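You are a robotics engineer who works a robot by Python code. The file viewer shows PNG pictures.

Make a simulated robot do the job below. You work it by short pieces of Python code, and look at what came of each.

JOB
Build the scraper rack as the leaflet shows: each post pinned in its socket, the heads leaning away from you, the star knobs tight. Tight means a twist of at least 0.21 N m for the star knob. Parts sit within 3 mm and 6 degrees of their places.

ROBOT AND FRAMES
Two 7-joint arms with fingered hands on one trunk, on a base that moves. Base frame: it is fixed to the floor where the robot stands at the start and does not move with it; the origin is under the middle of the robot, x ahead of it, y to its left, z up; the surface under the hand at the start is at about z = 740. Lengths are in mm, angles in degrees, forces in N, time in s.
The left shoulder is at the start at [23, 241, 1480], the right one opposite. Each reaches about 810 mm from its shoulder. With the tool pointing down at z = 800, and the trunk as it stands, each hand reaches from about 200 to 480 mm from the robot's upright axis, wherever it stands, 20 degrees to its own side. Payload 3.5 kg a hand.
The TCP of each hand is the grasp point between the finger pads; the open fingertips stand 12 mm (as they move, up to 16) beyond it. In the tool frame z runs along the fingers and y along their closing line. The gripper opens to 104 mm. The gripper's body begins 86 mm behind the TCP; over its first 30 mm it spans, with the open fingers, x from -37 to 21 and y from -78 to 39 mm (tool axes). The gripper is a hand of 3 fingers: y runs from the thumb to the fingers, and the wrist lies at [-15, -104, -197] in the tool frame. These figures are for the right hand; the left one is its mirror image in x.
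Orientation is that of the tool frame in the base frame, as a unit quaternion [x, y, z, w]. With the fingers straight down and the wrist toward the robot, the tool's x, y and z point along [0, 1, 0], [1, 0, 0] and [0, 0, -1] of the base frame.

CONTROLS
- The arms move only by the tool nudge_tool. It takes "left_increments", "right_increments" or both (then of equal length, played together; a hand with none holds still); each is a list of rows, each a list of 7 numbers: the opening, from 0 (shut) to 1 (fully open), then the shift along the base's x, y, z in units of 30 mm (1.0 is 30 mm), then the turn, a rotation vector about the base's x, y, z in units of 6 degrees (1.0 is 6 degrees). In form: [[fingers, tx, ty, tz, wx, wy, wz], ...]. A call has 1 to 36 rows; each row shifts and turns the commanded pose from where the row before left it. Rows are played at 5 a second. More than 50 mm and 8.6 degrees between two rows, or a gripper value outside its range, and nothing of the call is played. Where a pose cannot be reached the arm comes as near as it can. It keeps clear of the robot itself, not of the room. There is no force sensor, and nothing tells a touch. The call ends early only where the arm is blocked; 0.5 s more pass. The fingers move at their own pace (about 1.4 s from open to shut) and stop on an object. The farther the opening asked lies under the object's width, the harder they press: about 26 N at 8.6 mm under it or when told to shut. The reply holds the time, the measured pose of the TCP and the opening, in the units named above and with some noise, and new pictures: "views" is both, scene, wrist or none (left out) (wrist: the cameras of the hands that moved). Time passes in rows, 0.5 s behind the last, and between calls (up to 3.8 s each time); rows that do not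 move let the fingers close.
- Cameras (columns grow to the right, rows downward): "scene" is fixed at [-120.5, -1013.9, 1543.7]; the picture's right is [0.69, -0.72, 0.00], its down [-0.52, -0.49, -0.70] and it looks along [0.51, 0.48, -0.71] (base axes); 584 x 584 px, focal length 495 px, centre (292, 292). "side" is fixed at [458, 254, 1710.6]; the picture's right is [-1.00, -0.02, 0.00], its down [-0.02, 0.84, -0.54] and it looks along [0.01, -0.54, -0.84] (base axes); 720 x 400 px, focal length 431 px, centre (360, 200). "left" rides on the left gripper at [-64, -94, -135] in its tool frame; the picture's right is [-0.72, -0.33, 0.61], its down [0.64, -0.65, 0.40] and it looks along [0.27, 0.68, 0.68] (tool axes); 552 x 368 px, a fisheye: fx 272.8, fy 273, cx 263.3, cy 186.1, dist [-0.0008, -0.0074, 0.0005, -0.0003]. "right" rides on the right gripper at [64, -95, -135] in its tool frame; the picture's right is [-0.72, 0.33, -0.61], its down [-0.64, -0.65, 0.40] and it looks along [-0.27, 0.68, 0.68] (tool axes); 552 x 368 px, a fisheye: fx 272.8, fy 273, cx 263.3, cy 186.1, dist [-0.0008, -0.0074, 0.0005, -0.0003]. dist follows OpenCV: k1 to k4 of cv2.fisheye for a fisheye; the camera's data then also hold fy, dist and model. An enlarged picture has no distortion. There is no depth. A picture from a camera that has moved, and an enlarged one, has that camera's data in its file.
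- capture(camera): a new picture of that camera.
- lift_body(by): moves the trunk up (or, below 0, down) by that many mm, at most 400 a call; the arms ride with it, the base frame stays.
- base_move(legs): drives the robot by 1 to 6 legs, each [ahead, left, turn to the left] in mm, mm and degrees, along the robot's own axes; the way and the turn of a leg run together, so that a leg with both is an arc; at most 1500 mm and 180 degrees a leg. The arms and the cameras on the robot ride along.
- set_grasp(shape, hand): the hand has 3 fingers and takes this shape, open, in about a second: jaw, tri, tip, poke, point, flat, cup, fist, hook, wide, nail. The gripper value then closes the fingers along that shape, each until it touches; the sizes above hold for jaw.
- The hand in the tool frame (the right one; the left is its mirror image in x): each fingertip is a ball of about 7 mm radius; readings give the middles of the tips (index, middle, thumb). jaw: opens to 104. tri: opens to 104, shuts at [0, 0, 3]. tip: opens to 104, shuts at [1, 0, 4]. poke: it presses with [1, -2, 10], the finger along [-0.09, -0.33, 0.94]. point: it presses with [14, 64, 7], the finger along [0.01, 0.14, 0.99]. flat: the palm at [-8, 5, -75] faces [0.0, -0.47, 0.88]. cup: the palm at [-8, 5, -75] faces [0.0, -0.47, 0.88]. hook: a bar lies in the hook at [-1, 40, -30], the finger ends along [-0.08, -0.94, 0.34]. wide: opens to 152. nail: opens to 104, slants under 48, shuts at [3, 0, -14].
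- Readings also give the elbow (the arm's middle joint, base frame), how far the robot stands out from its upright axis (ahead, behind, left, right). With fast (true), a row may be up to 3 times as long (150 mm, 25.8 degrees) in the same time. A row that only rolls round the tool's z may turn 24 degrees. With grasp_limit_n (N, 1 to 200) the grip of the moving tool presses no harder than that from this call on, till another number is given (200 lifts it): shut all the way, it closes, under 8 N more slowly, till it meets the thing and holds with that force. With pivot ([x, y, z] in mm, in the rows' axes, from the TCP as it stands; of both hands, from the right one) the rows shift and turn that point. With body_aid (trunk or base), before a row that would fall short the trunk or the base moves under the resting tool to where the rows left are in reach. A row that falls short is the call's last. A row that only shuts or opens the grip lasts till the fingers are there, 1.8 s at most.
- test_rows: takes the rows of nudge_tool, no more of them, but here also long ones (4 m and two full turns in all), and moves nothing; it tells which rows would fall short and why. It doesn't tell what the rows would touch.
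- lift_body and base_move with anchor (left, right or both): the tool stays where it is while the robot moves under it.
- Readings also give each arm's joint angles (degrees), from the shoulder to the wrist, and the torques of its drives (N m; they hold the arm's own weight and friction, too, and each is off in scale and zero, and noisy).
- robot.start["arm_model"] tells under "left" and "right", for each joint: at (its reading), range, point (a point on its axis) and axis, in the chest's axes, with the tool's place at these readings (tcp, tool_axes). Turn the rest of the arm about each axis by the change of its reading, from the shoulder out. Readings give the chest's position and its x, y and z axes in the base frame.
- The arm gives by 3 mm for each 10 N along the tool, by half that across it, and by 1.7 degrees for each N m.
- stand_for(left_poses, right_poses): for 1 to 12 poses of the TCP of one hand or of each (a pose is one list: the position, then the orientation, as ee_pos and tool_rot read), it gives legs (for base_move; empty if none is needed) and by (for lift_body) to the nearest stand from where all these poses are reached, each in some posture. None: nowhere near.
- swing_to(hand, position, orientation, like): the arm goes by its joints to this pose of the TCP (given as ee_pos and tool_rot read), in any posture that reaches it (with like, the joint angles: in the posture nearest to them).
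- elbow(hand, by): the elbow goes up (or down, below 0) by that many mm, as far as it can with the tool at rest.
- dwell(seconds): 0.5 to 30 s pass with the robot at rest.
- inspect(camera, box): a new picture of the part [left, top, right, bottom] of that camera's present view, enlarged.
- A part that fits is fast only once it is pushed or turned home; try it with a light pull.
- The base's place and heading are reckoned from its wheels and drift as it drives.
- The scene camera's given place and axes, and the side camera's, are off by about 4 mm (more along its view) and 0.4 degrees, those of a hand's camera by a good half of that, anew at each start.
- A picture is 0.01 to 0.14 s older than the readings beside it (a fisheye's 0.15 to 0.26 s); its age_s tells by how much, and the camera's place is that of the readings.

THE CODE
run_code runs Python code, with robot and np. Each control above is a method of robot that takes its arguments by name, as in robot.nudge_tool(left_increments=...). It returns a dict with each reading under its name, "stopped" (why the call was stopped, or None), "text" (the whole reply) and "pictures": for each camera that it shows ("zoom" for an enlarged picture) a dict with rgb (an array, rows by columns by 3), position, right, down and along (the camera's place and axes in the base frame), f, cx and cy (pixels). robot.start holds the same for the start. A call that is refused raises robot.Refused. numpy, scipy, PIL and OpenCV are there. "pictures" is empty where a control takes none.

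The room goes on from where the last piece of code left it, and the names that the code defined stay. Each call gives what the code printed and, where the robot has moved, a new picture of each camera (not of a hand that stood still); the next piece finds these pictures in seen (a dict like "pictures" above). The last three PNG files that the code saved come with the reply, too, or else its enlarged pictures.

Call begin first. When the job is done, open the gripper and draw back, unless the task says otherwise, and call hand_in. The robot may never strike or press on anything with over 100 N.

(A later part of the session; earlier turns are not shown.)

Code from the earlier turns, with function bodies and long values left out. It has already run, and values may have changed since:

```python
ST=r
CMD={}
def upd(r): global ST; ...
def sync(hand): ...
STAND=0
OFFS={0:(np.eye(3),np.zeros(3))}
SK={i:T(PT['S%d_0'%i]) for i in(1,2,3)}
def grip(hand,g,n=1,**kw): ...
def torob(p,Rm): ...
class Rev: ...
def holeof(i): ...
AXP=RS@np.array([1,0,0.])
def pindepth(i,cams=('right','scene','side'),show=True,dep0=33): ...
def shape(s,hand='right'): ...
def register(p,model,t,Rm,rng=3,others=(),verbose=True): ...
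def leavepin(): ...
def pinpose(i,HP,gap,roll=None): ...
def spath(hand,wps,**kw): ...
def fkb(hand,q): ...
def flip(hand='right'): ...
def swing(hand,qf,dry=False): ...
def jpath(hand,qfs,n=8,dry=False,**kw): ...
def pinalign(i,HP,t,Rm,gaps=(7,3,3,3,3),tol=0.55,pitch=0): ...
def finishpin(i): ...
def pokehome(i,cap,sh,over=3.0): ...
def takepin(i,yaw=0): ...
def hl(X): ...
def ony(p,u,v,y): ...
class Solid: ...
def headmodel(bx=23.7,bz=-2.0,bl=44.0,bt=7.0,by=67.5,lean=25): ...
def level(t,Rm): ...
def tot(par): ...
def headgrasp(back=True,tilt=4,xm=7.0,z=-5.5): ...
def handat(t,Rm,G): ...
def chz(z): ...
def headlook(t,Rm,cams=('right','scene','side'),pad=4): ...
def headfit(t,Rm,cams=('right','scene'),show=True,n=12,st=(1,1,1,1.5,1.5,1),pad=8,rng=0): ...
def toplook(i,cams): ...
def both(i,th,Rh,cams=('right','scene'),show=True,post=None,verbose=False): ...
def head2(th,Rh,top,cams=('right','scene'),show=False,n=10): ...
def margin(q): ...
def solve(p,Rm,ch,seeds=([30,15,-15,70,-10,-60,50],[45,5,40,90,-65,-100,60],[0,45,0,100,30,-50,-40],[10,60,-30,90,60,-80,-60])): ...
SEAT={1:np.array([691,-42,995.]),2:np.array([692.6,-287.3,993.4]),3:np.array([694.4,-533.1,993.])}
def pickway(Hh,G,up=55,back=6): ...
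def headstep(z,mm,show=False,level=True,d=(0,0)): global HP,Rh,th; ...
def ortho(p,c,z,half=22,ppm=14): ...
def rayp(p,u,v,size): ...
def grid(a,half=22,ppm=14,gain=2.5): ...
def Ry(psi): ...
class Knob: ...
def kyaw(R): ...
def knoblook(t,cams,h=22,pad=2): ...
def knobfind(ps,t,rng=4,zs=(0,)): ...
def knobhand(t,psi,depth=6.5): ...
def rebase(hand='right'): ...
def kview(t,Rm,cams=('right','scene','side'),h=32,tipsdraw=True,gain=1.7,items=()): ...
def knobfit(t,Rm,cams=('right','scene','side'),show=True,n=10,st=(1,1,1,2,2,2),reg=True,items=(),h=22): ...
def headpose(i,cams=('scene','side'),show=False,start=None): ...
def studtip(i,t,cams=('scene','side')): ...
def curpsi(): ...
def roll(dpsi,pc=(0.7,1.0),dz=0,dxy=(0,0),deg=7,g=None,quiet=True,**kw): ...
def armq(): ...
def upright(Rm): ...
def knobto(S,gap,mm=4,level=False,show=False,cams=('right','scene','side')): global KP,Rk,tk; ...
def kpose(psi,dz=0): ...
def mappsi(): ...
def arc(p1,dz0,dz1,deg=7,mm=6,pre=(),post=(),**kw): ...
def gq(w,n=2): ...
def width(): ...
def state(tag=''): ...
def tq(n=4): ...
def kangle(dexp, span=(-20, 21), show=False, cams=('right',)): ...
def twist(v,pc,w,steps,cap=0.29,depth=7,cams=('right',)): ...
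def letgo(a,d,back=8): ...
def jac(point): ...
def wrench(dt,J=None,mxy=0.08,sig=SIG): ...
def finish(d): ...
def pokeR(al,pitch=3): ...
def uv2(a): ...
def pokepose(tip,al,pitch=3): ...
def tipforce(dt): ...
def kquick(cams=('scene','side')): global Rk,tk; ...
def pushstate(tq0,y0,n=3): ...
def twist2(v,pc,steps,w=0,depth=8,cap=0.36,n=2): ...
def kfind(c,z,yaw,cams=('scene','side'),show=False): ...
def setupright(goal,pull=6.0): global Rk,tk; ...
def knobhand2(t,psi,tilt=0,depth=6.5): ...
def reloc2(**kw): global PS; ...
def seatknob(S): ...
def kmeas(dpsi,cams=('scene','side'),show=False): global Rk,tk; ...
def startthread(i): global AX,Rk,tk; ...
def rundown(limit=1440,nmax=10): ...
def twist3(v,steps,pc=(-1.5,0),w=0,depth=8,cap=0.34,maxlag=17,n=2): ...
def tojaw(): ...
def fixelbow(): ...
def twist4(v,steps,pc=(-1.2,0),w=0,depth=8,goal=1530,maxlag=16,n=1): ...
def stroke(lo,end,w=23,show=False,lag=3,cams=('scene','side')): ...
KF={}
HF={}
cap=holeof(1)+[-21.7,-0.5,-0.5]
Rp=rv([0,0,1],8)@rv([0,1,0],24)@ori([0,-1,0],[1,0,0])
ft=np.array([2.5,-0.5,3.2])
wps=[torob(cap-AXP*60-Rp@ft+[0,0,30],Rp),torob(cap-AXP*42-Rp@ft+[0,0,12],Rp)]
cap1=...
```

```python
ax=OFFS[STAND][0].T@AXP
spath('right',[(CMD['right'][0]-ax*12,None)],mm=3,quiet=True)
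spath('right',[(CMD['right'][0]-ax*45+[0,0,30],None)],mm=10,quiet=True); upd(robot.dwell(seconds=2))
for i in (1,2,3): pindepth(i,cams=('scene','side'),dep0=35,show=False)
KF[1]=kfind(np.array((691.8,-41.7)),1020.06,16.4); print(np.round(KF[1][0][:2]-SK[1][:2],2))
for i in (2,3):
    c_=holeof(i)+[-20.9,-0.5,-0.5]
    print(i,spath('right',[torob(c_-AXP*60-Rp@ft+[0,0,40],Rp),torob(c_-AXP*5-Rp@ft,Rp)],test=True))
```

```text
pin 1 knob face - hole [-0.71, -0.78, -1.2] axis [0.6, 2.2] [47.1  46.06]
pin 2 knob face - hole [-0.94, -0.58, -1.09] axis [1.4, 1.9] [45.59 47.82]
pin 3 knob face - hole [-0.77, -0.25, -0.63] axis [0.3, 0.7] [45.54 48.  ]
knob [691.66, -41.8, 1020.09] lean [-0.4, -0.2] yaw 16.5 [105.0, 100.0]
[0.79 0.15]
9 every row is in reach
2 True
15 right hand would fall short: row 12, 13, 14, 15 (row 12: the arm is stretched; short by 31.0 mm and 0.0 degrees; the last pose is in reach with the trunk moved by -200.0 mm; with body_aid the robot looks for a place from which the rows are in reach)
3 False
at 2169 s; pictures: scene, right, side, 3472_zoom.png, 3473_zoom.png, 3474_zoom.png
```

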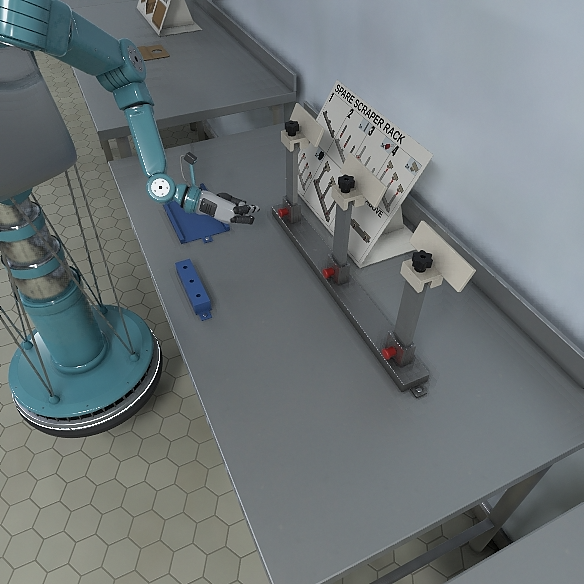

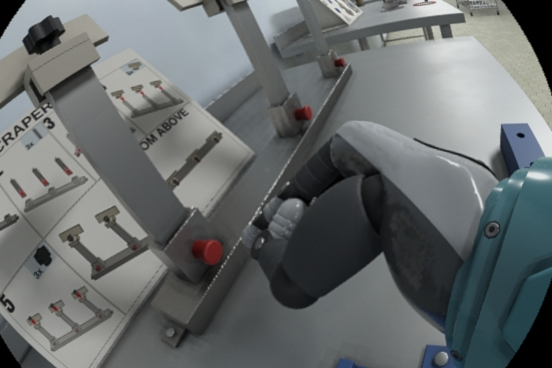

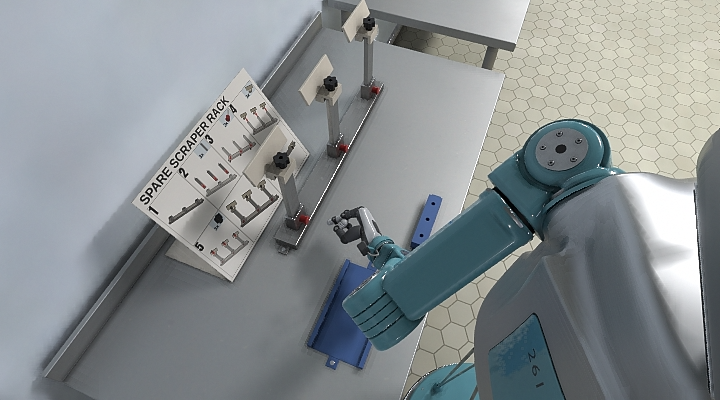

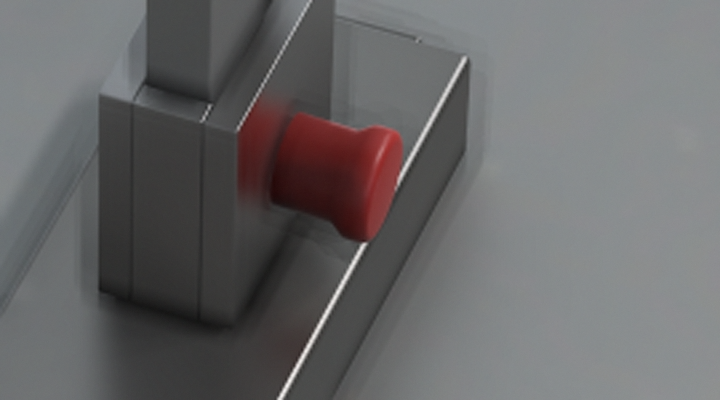

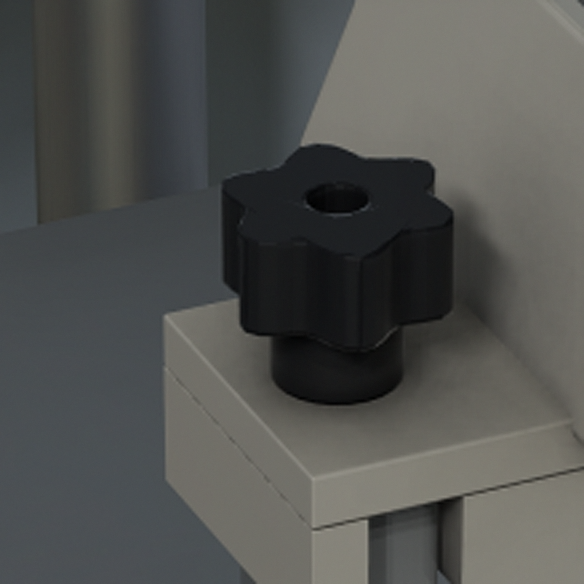

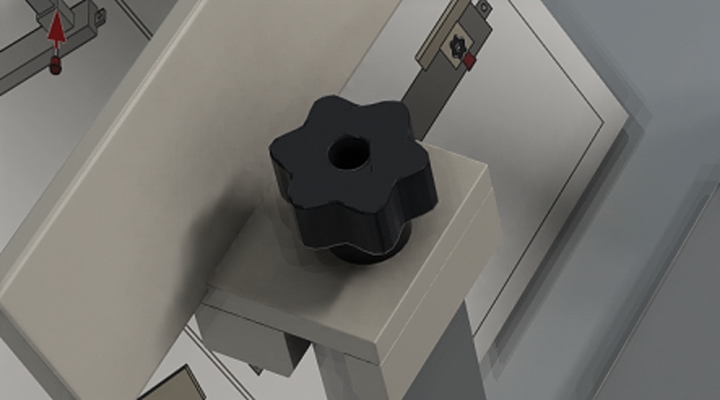

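```python
cap2,_=pindepth(2,cams=('scene','side'),dep0=35,show=False)
wps=[torob(np.array([590,-80,840.]),Rp),torob(np.array([590,-260,840.]),Rp),torob(cap2-AXP*42-Rp@ft+[0,0,12],Rp)]
if spath('right',wps,test=True):
    spath('right',wps,mm=15,quiet=True); upd(robot.dwell(seconds=0.5)); armq()
    cap2,sh2=pindepth(2,dep0=35,show=True); print(cap2,sh2)
```

```text
pin 2 knob face - hole [-0.91, -0.64, -1.27] axis [0.9, 2.0] [45.49 47.88]
9 every row is in reach
psi -83 q [37.0, 12.0, 134.0, 69.0, 53.0, -52.0, -41.0] elbow [ 392.06   14.99 1030.5 ] tcp [ 615.27 -290.1   798.2 ]
pin 2 knob face - hole [-0.91, -0.49, -0.93] axis [0.8, 2.5] [45.6  44.88 48.05]
[ 657.74 -287.98  786.54] [-1.17  0.26 -0.62]
at 2174 s; pictures: scene, right, side, s137.png
```

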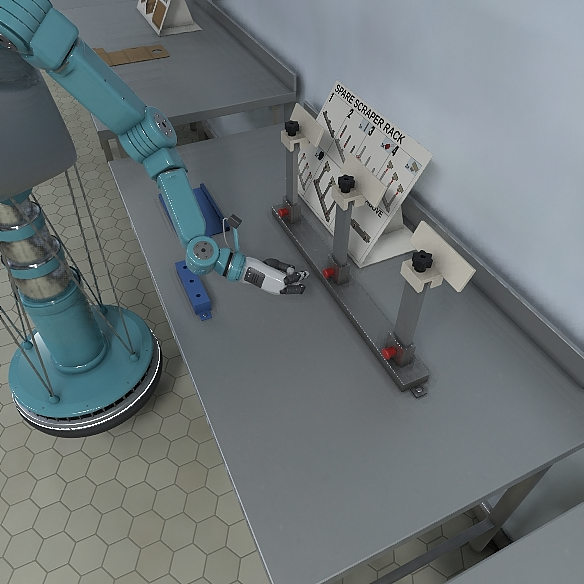

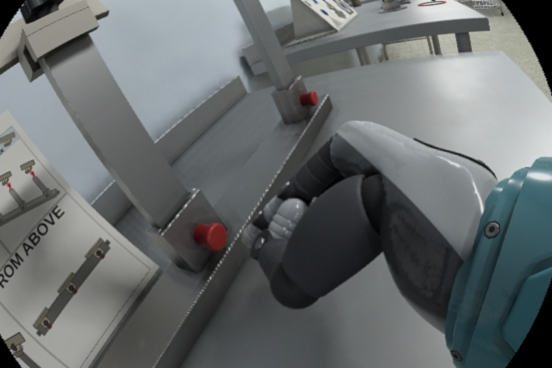

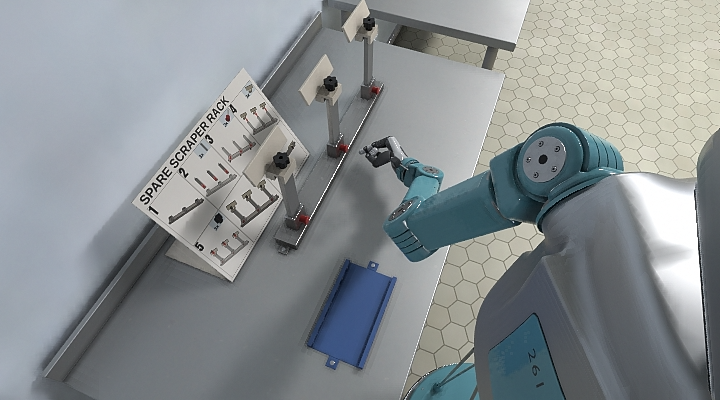

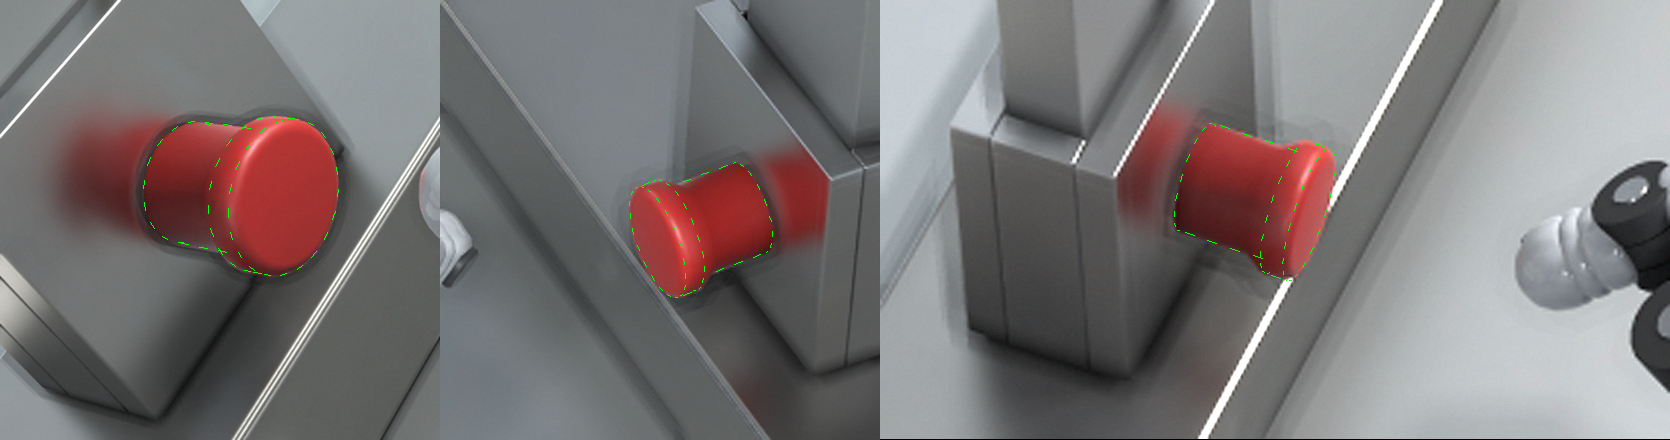

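```python
r=pokehome(2,cap2,sh2*np.array([0.3,1,1]),over=2.8)
spath('right',[(CMD['right'][0]-ax*12,None)],mm=3,quiet=True)
spath('right',[(CMD['right'][0]-ax*50+[0,0,40],None)],mm=10,quiet=True); upd(robot.dwell(seconds=2))
for i in (1,2,3): pindepth(i,cams=('scene','side'),dep0=35,show=False)
KF[2]=kfind(np.array((693.6,-286.7)),1019.7,10.3); print(np.round(KF[2][0][:2]-SK[2][:2],2))
```

```text
settled [ 644.49 -291.76  787.6 ] off [-0.19  0.82  0.34] [-0.21, 0.14, 0.05] cmd-off [-0.63 -2.5   1.87]
right p=[ 650.74 -293.17  788.  ] w=0.2 q=[32, 12, 123, 59, 63, -40, -42] tq=[6.08, 8.16, -3.76, 2.65, 0.6, -0.94, 0.03] zc=1286.5 | err=[-1.81  1.14 -1.47] rot=[-0.36, 0.3, 0.01]
[2.0, -1.5, 1.6]
pin 2 knob face - hole [0.0, -0.39, -0.72] axis [0.5, 1.4] [19.22 44.93 47.23]
pin 1 knob face - hole [-0.74, -0.72, -1.05] axis [0.4, 2.1] [47.1  45.78]
pin 2 knob face - hole [-0.56, -0.8, -1.11] axis [1.3, 1.9] [45.33 47.71]
pin 3 knob face - hole [-0.79, -0.29, -0.48] axis [-0.3, 1.8] [45.23 47.77]
knob [693.12, -286.75, 1019.63] lean [-0.7, -0.3] yaw 10.3 [103.0, 104.0]
[0.64 0.26]
at 2185 s; pictures: scene, right, side, s138.png
```

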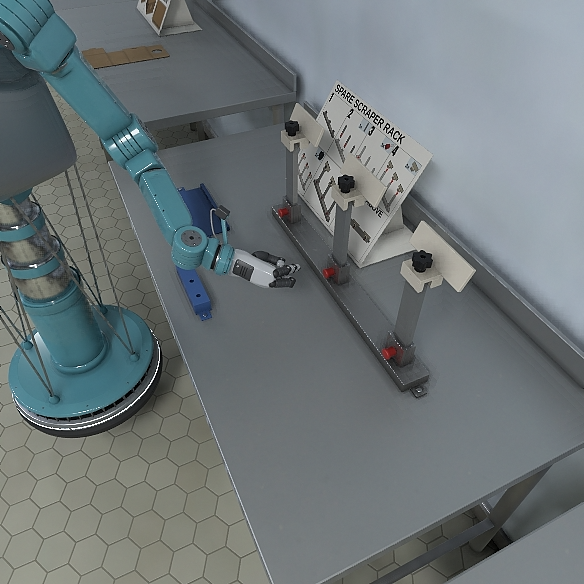

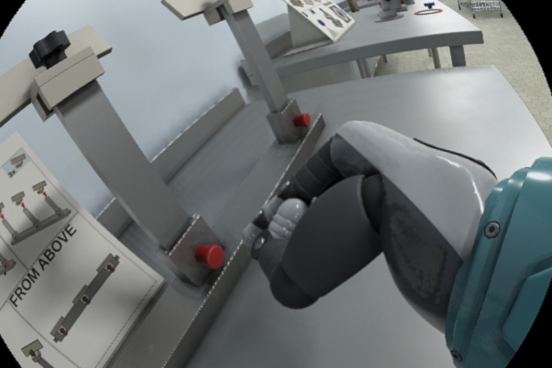

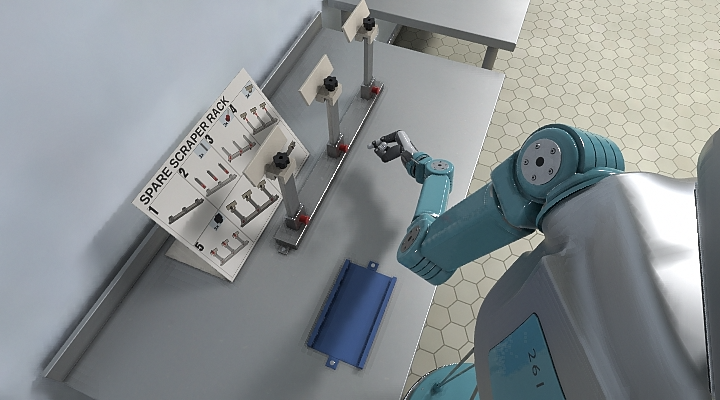

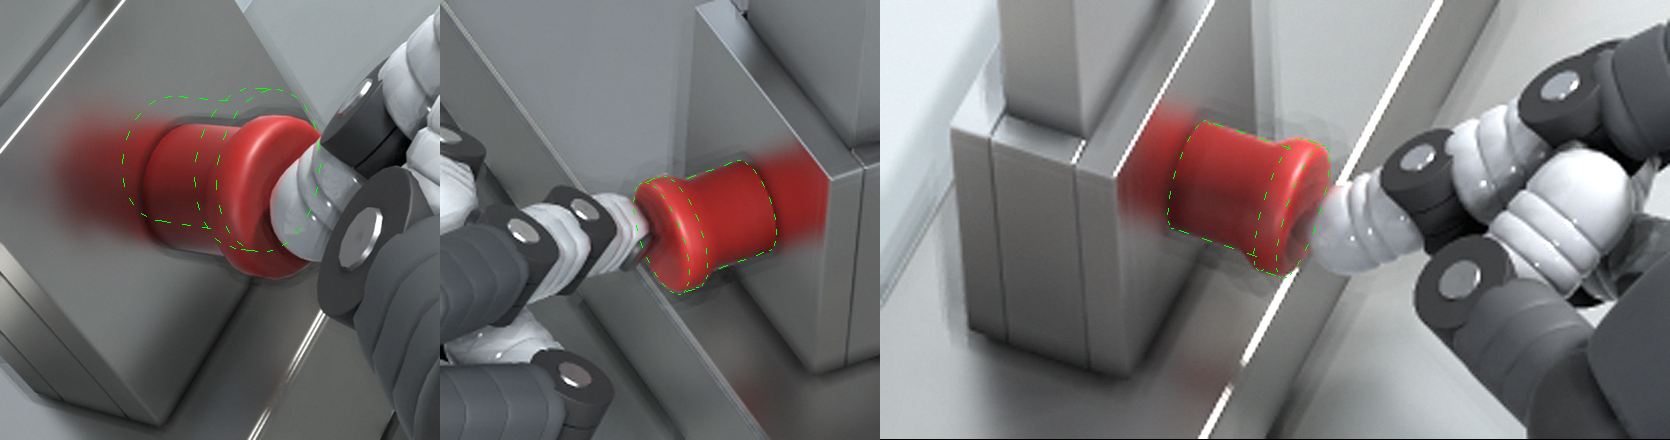

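```python
wps=[torob(np.array([520,-290,890.]),Rp),torob(np.array([450,-330,950.]),Rp)]
if spath('right',wps,test=True): spath('right',wps,quiet=True)
shape('jaw'); sync('right'); grip('right',1.0,3); armq()
upd(robot.dwell(seconds=20))
for i,(c,z,y) in {1:((691.8,-41.7),1020.06,16.4),2:((693.6,-286.7),1019.7,10.3),3:((695.4,-532.0),1018.9,59.1)}.items():
    KF[i]=kfind(np.array(c),z,y); print('   off the socket axis',np.round(KF[i][0][:2]-np.array(SK[i])[:2],2))
    HF[i]=headpose(i,start=HF[i]); print('   off its seat',np.round(HF[i][0]-SEAT[i],2))
    pindepth(i,cams=('scene','side'),dep0=35,show=False)
from PIL import Image
a=robot.inspect(camera='side',box=[110,50,400,290])['pictures']['zoom']['rgb']; Image.fromarray(a).save('fin1.png')
a=robot.inspect(camera='scene',box=[250,70,490,410])['pictures']['zoom']['rgb']; Image.fromarray(a).save('fin2.png')
print(ST.get('left_gripper_width'),ST.get('right_gripper_width'),ST.get('left_ee_pos'))
```

```text
6 every row is in reach
right p=[ 452.23 -329.29  951.8 ] w=94.6 q=[24, 3, 133, 112, 51, -78, 0] tq=[0.08, 5.97, -1.2, 4.9, 0.88, 0.25, -0.03] zc=1286.3 | err=[0.82 1.45 0.72] rot=[-0.25, 0.03, 0.15]
[[4.2, 55.5, 3.2], [-11.3, 51.2, 4.2], [-0.2, -56.9, 2.4]]
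right p=[ 452.23 -329.29  951.8 ] w=104.0 q=[24, 3, 133, 112, 51, -78, 0] tq=[0.15, 6.02, -1.24, 4.73, 0.86, 0.25, -0.05] zc=1286.3 | err=[0. 0. 0.] rot=[0.0, 0.0, 0.0]
psi -83 q [24.0, 3.0, 133.0, 112.0, 51.0, -78.0, -0.0] elbow [319.53  23.3  998.7 ] tcp [ 452.23 -329.29  951.8 ]
knob [691.64, -41.81, 1020.08] lean [-0.4, -0.2] yaw 16.6 [105.0, 100.0]
   off the socket axis [0.78 0.14]
head 1 [692.1, -41.67, 994.43] rot [-0.14, 0.02, -0.7] [90.0, 101.0]
   off its seat [ 1.1   0.33 -0.57]
pin 1 knob face - hole [-0.81, -0.46, -0.52] axis [0.9, 2.4] [46.74 46.08]
knob [693.08, -286.73, 1019.65] lean [-0.5, -0.2] yaw 10.3 [102.0, 104.0]
   off the socket axis [0.6  0.28]
head 2 [693.55, -286.08, 994.08] rot [-0.01, -0.01, -0.68] [87.0, 102.0]
   off its seat [0.95 1.22 0.68]
pin 2 knob face - hole [-0.56, -0.75, -1.09] axis [1.3, 1.8] [45.29 47.88]
knob [695.21, -532.03, 1018.93] lean [-0.5, -0.0] yaw 59.3 [103.0, 103.0]
   off the socket axis [1.13 0.53]
head 3 [695.77, -531.91, 993.36] rot [-0.08, 0.38, -0.52] [95.0, 95.0]
   off its seat [1.37 1.19 0.36]
pin 3 knob face - hole [-0.76, -0.22, -0.56] axis [0.3, 1.3] [45.63 47.72]
30.6 104.0 [167.3, 609.0, 916.0]
at 2211 s; pictures: scene, right, side, fin1.png, fin2.png
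```

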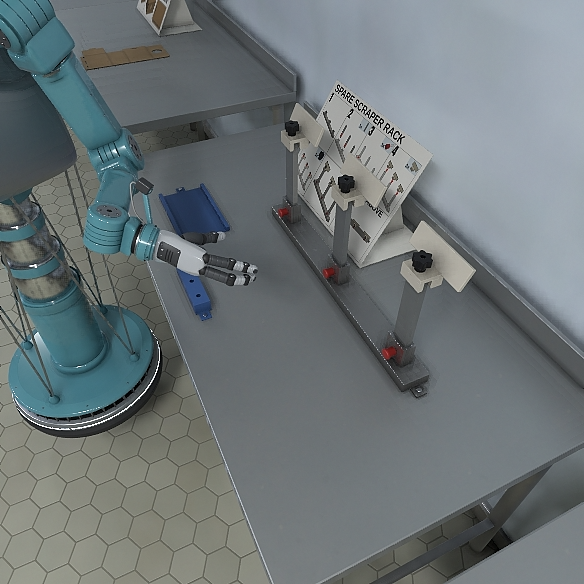

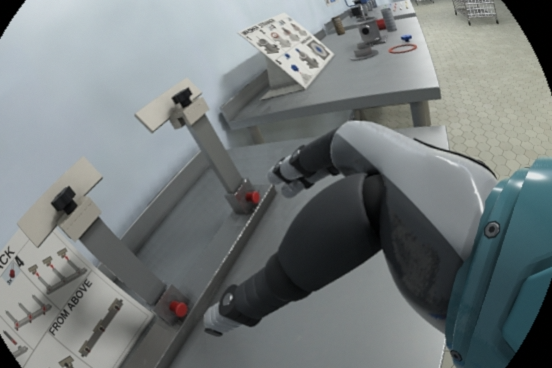

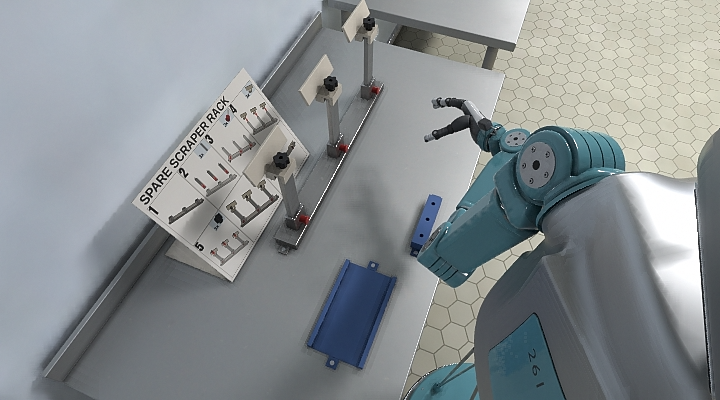

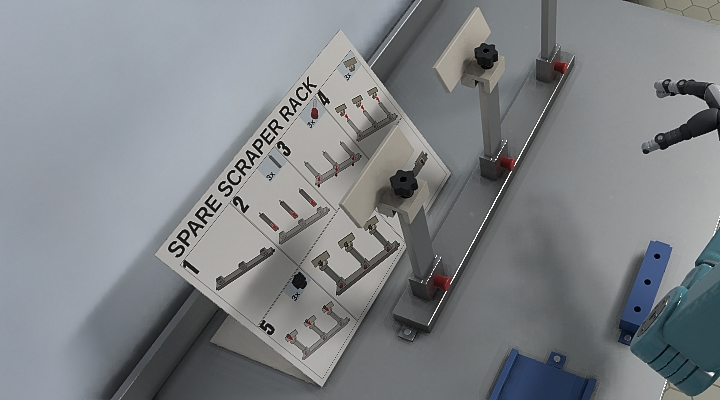

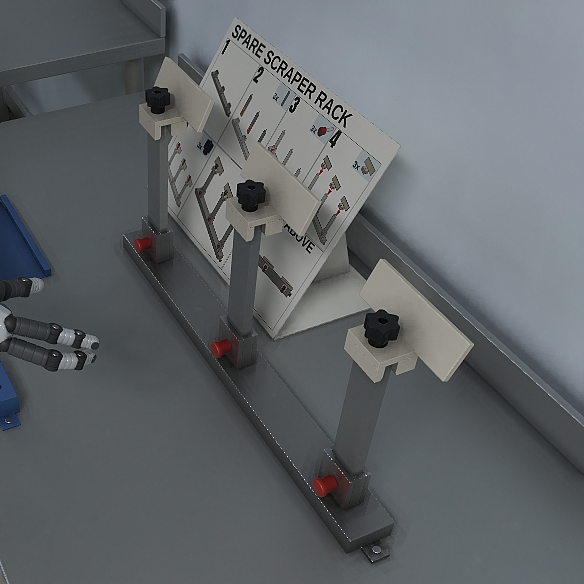

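```python
r=robot.nudge_tool(left_increments=[[1,0,0,0,0,0,0]]*3,views='scene')
print(r['stopped'],r['left_gripper_width'],r['right_gripper_width'],r['left_ee_pos'])
```

```text
None 103.2 104.0 [167.3, 609.0, 916.0]
at 2213 s; pictures: scene, left, side
```

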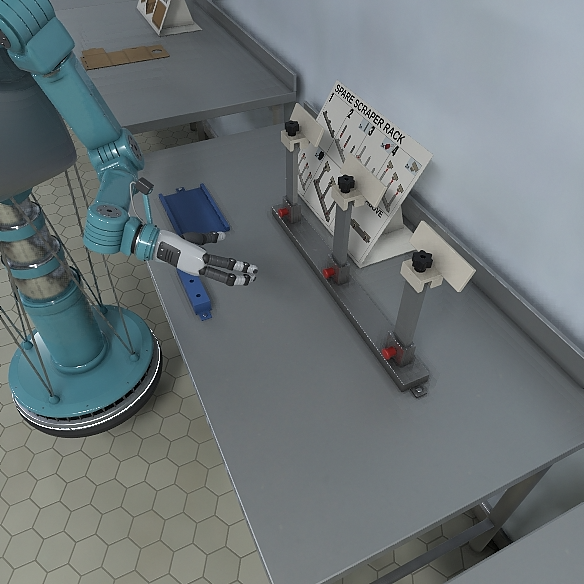

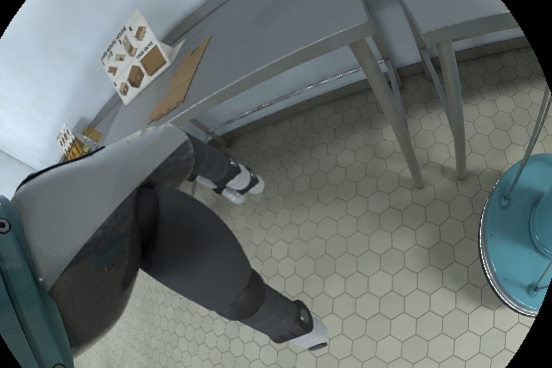

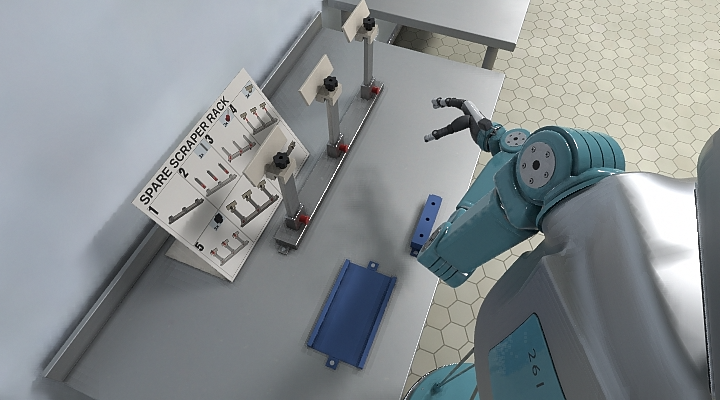

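Request:
hand_in()

```text
Handed in.
```

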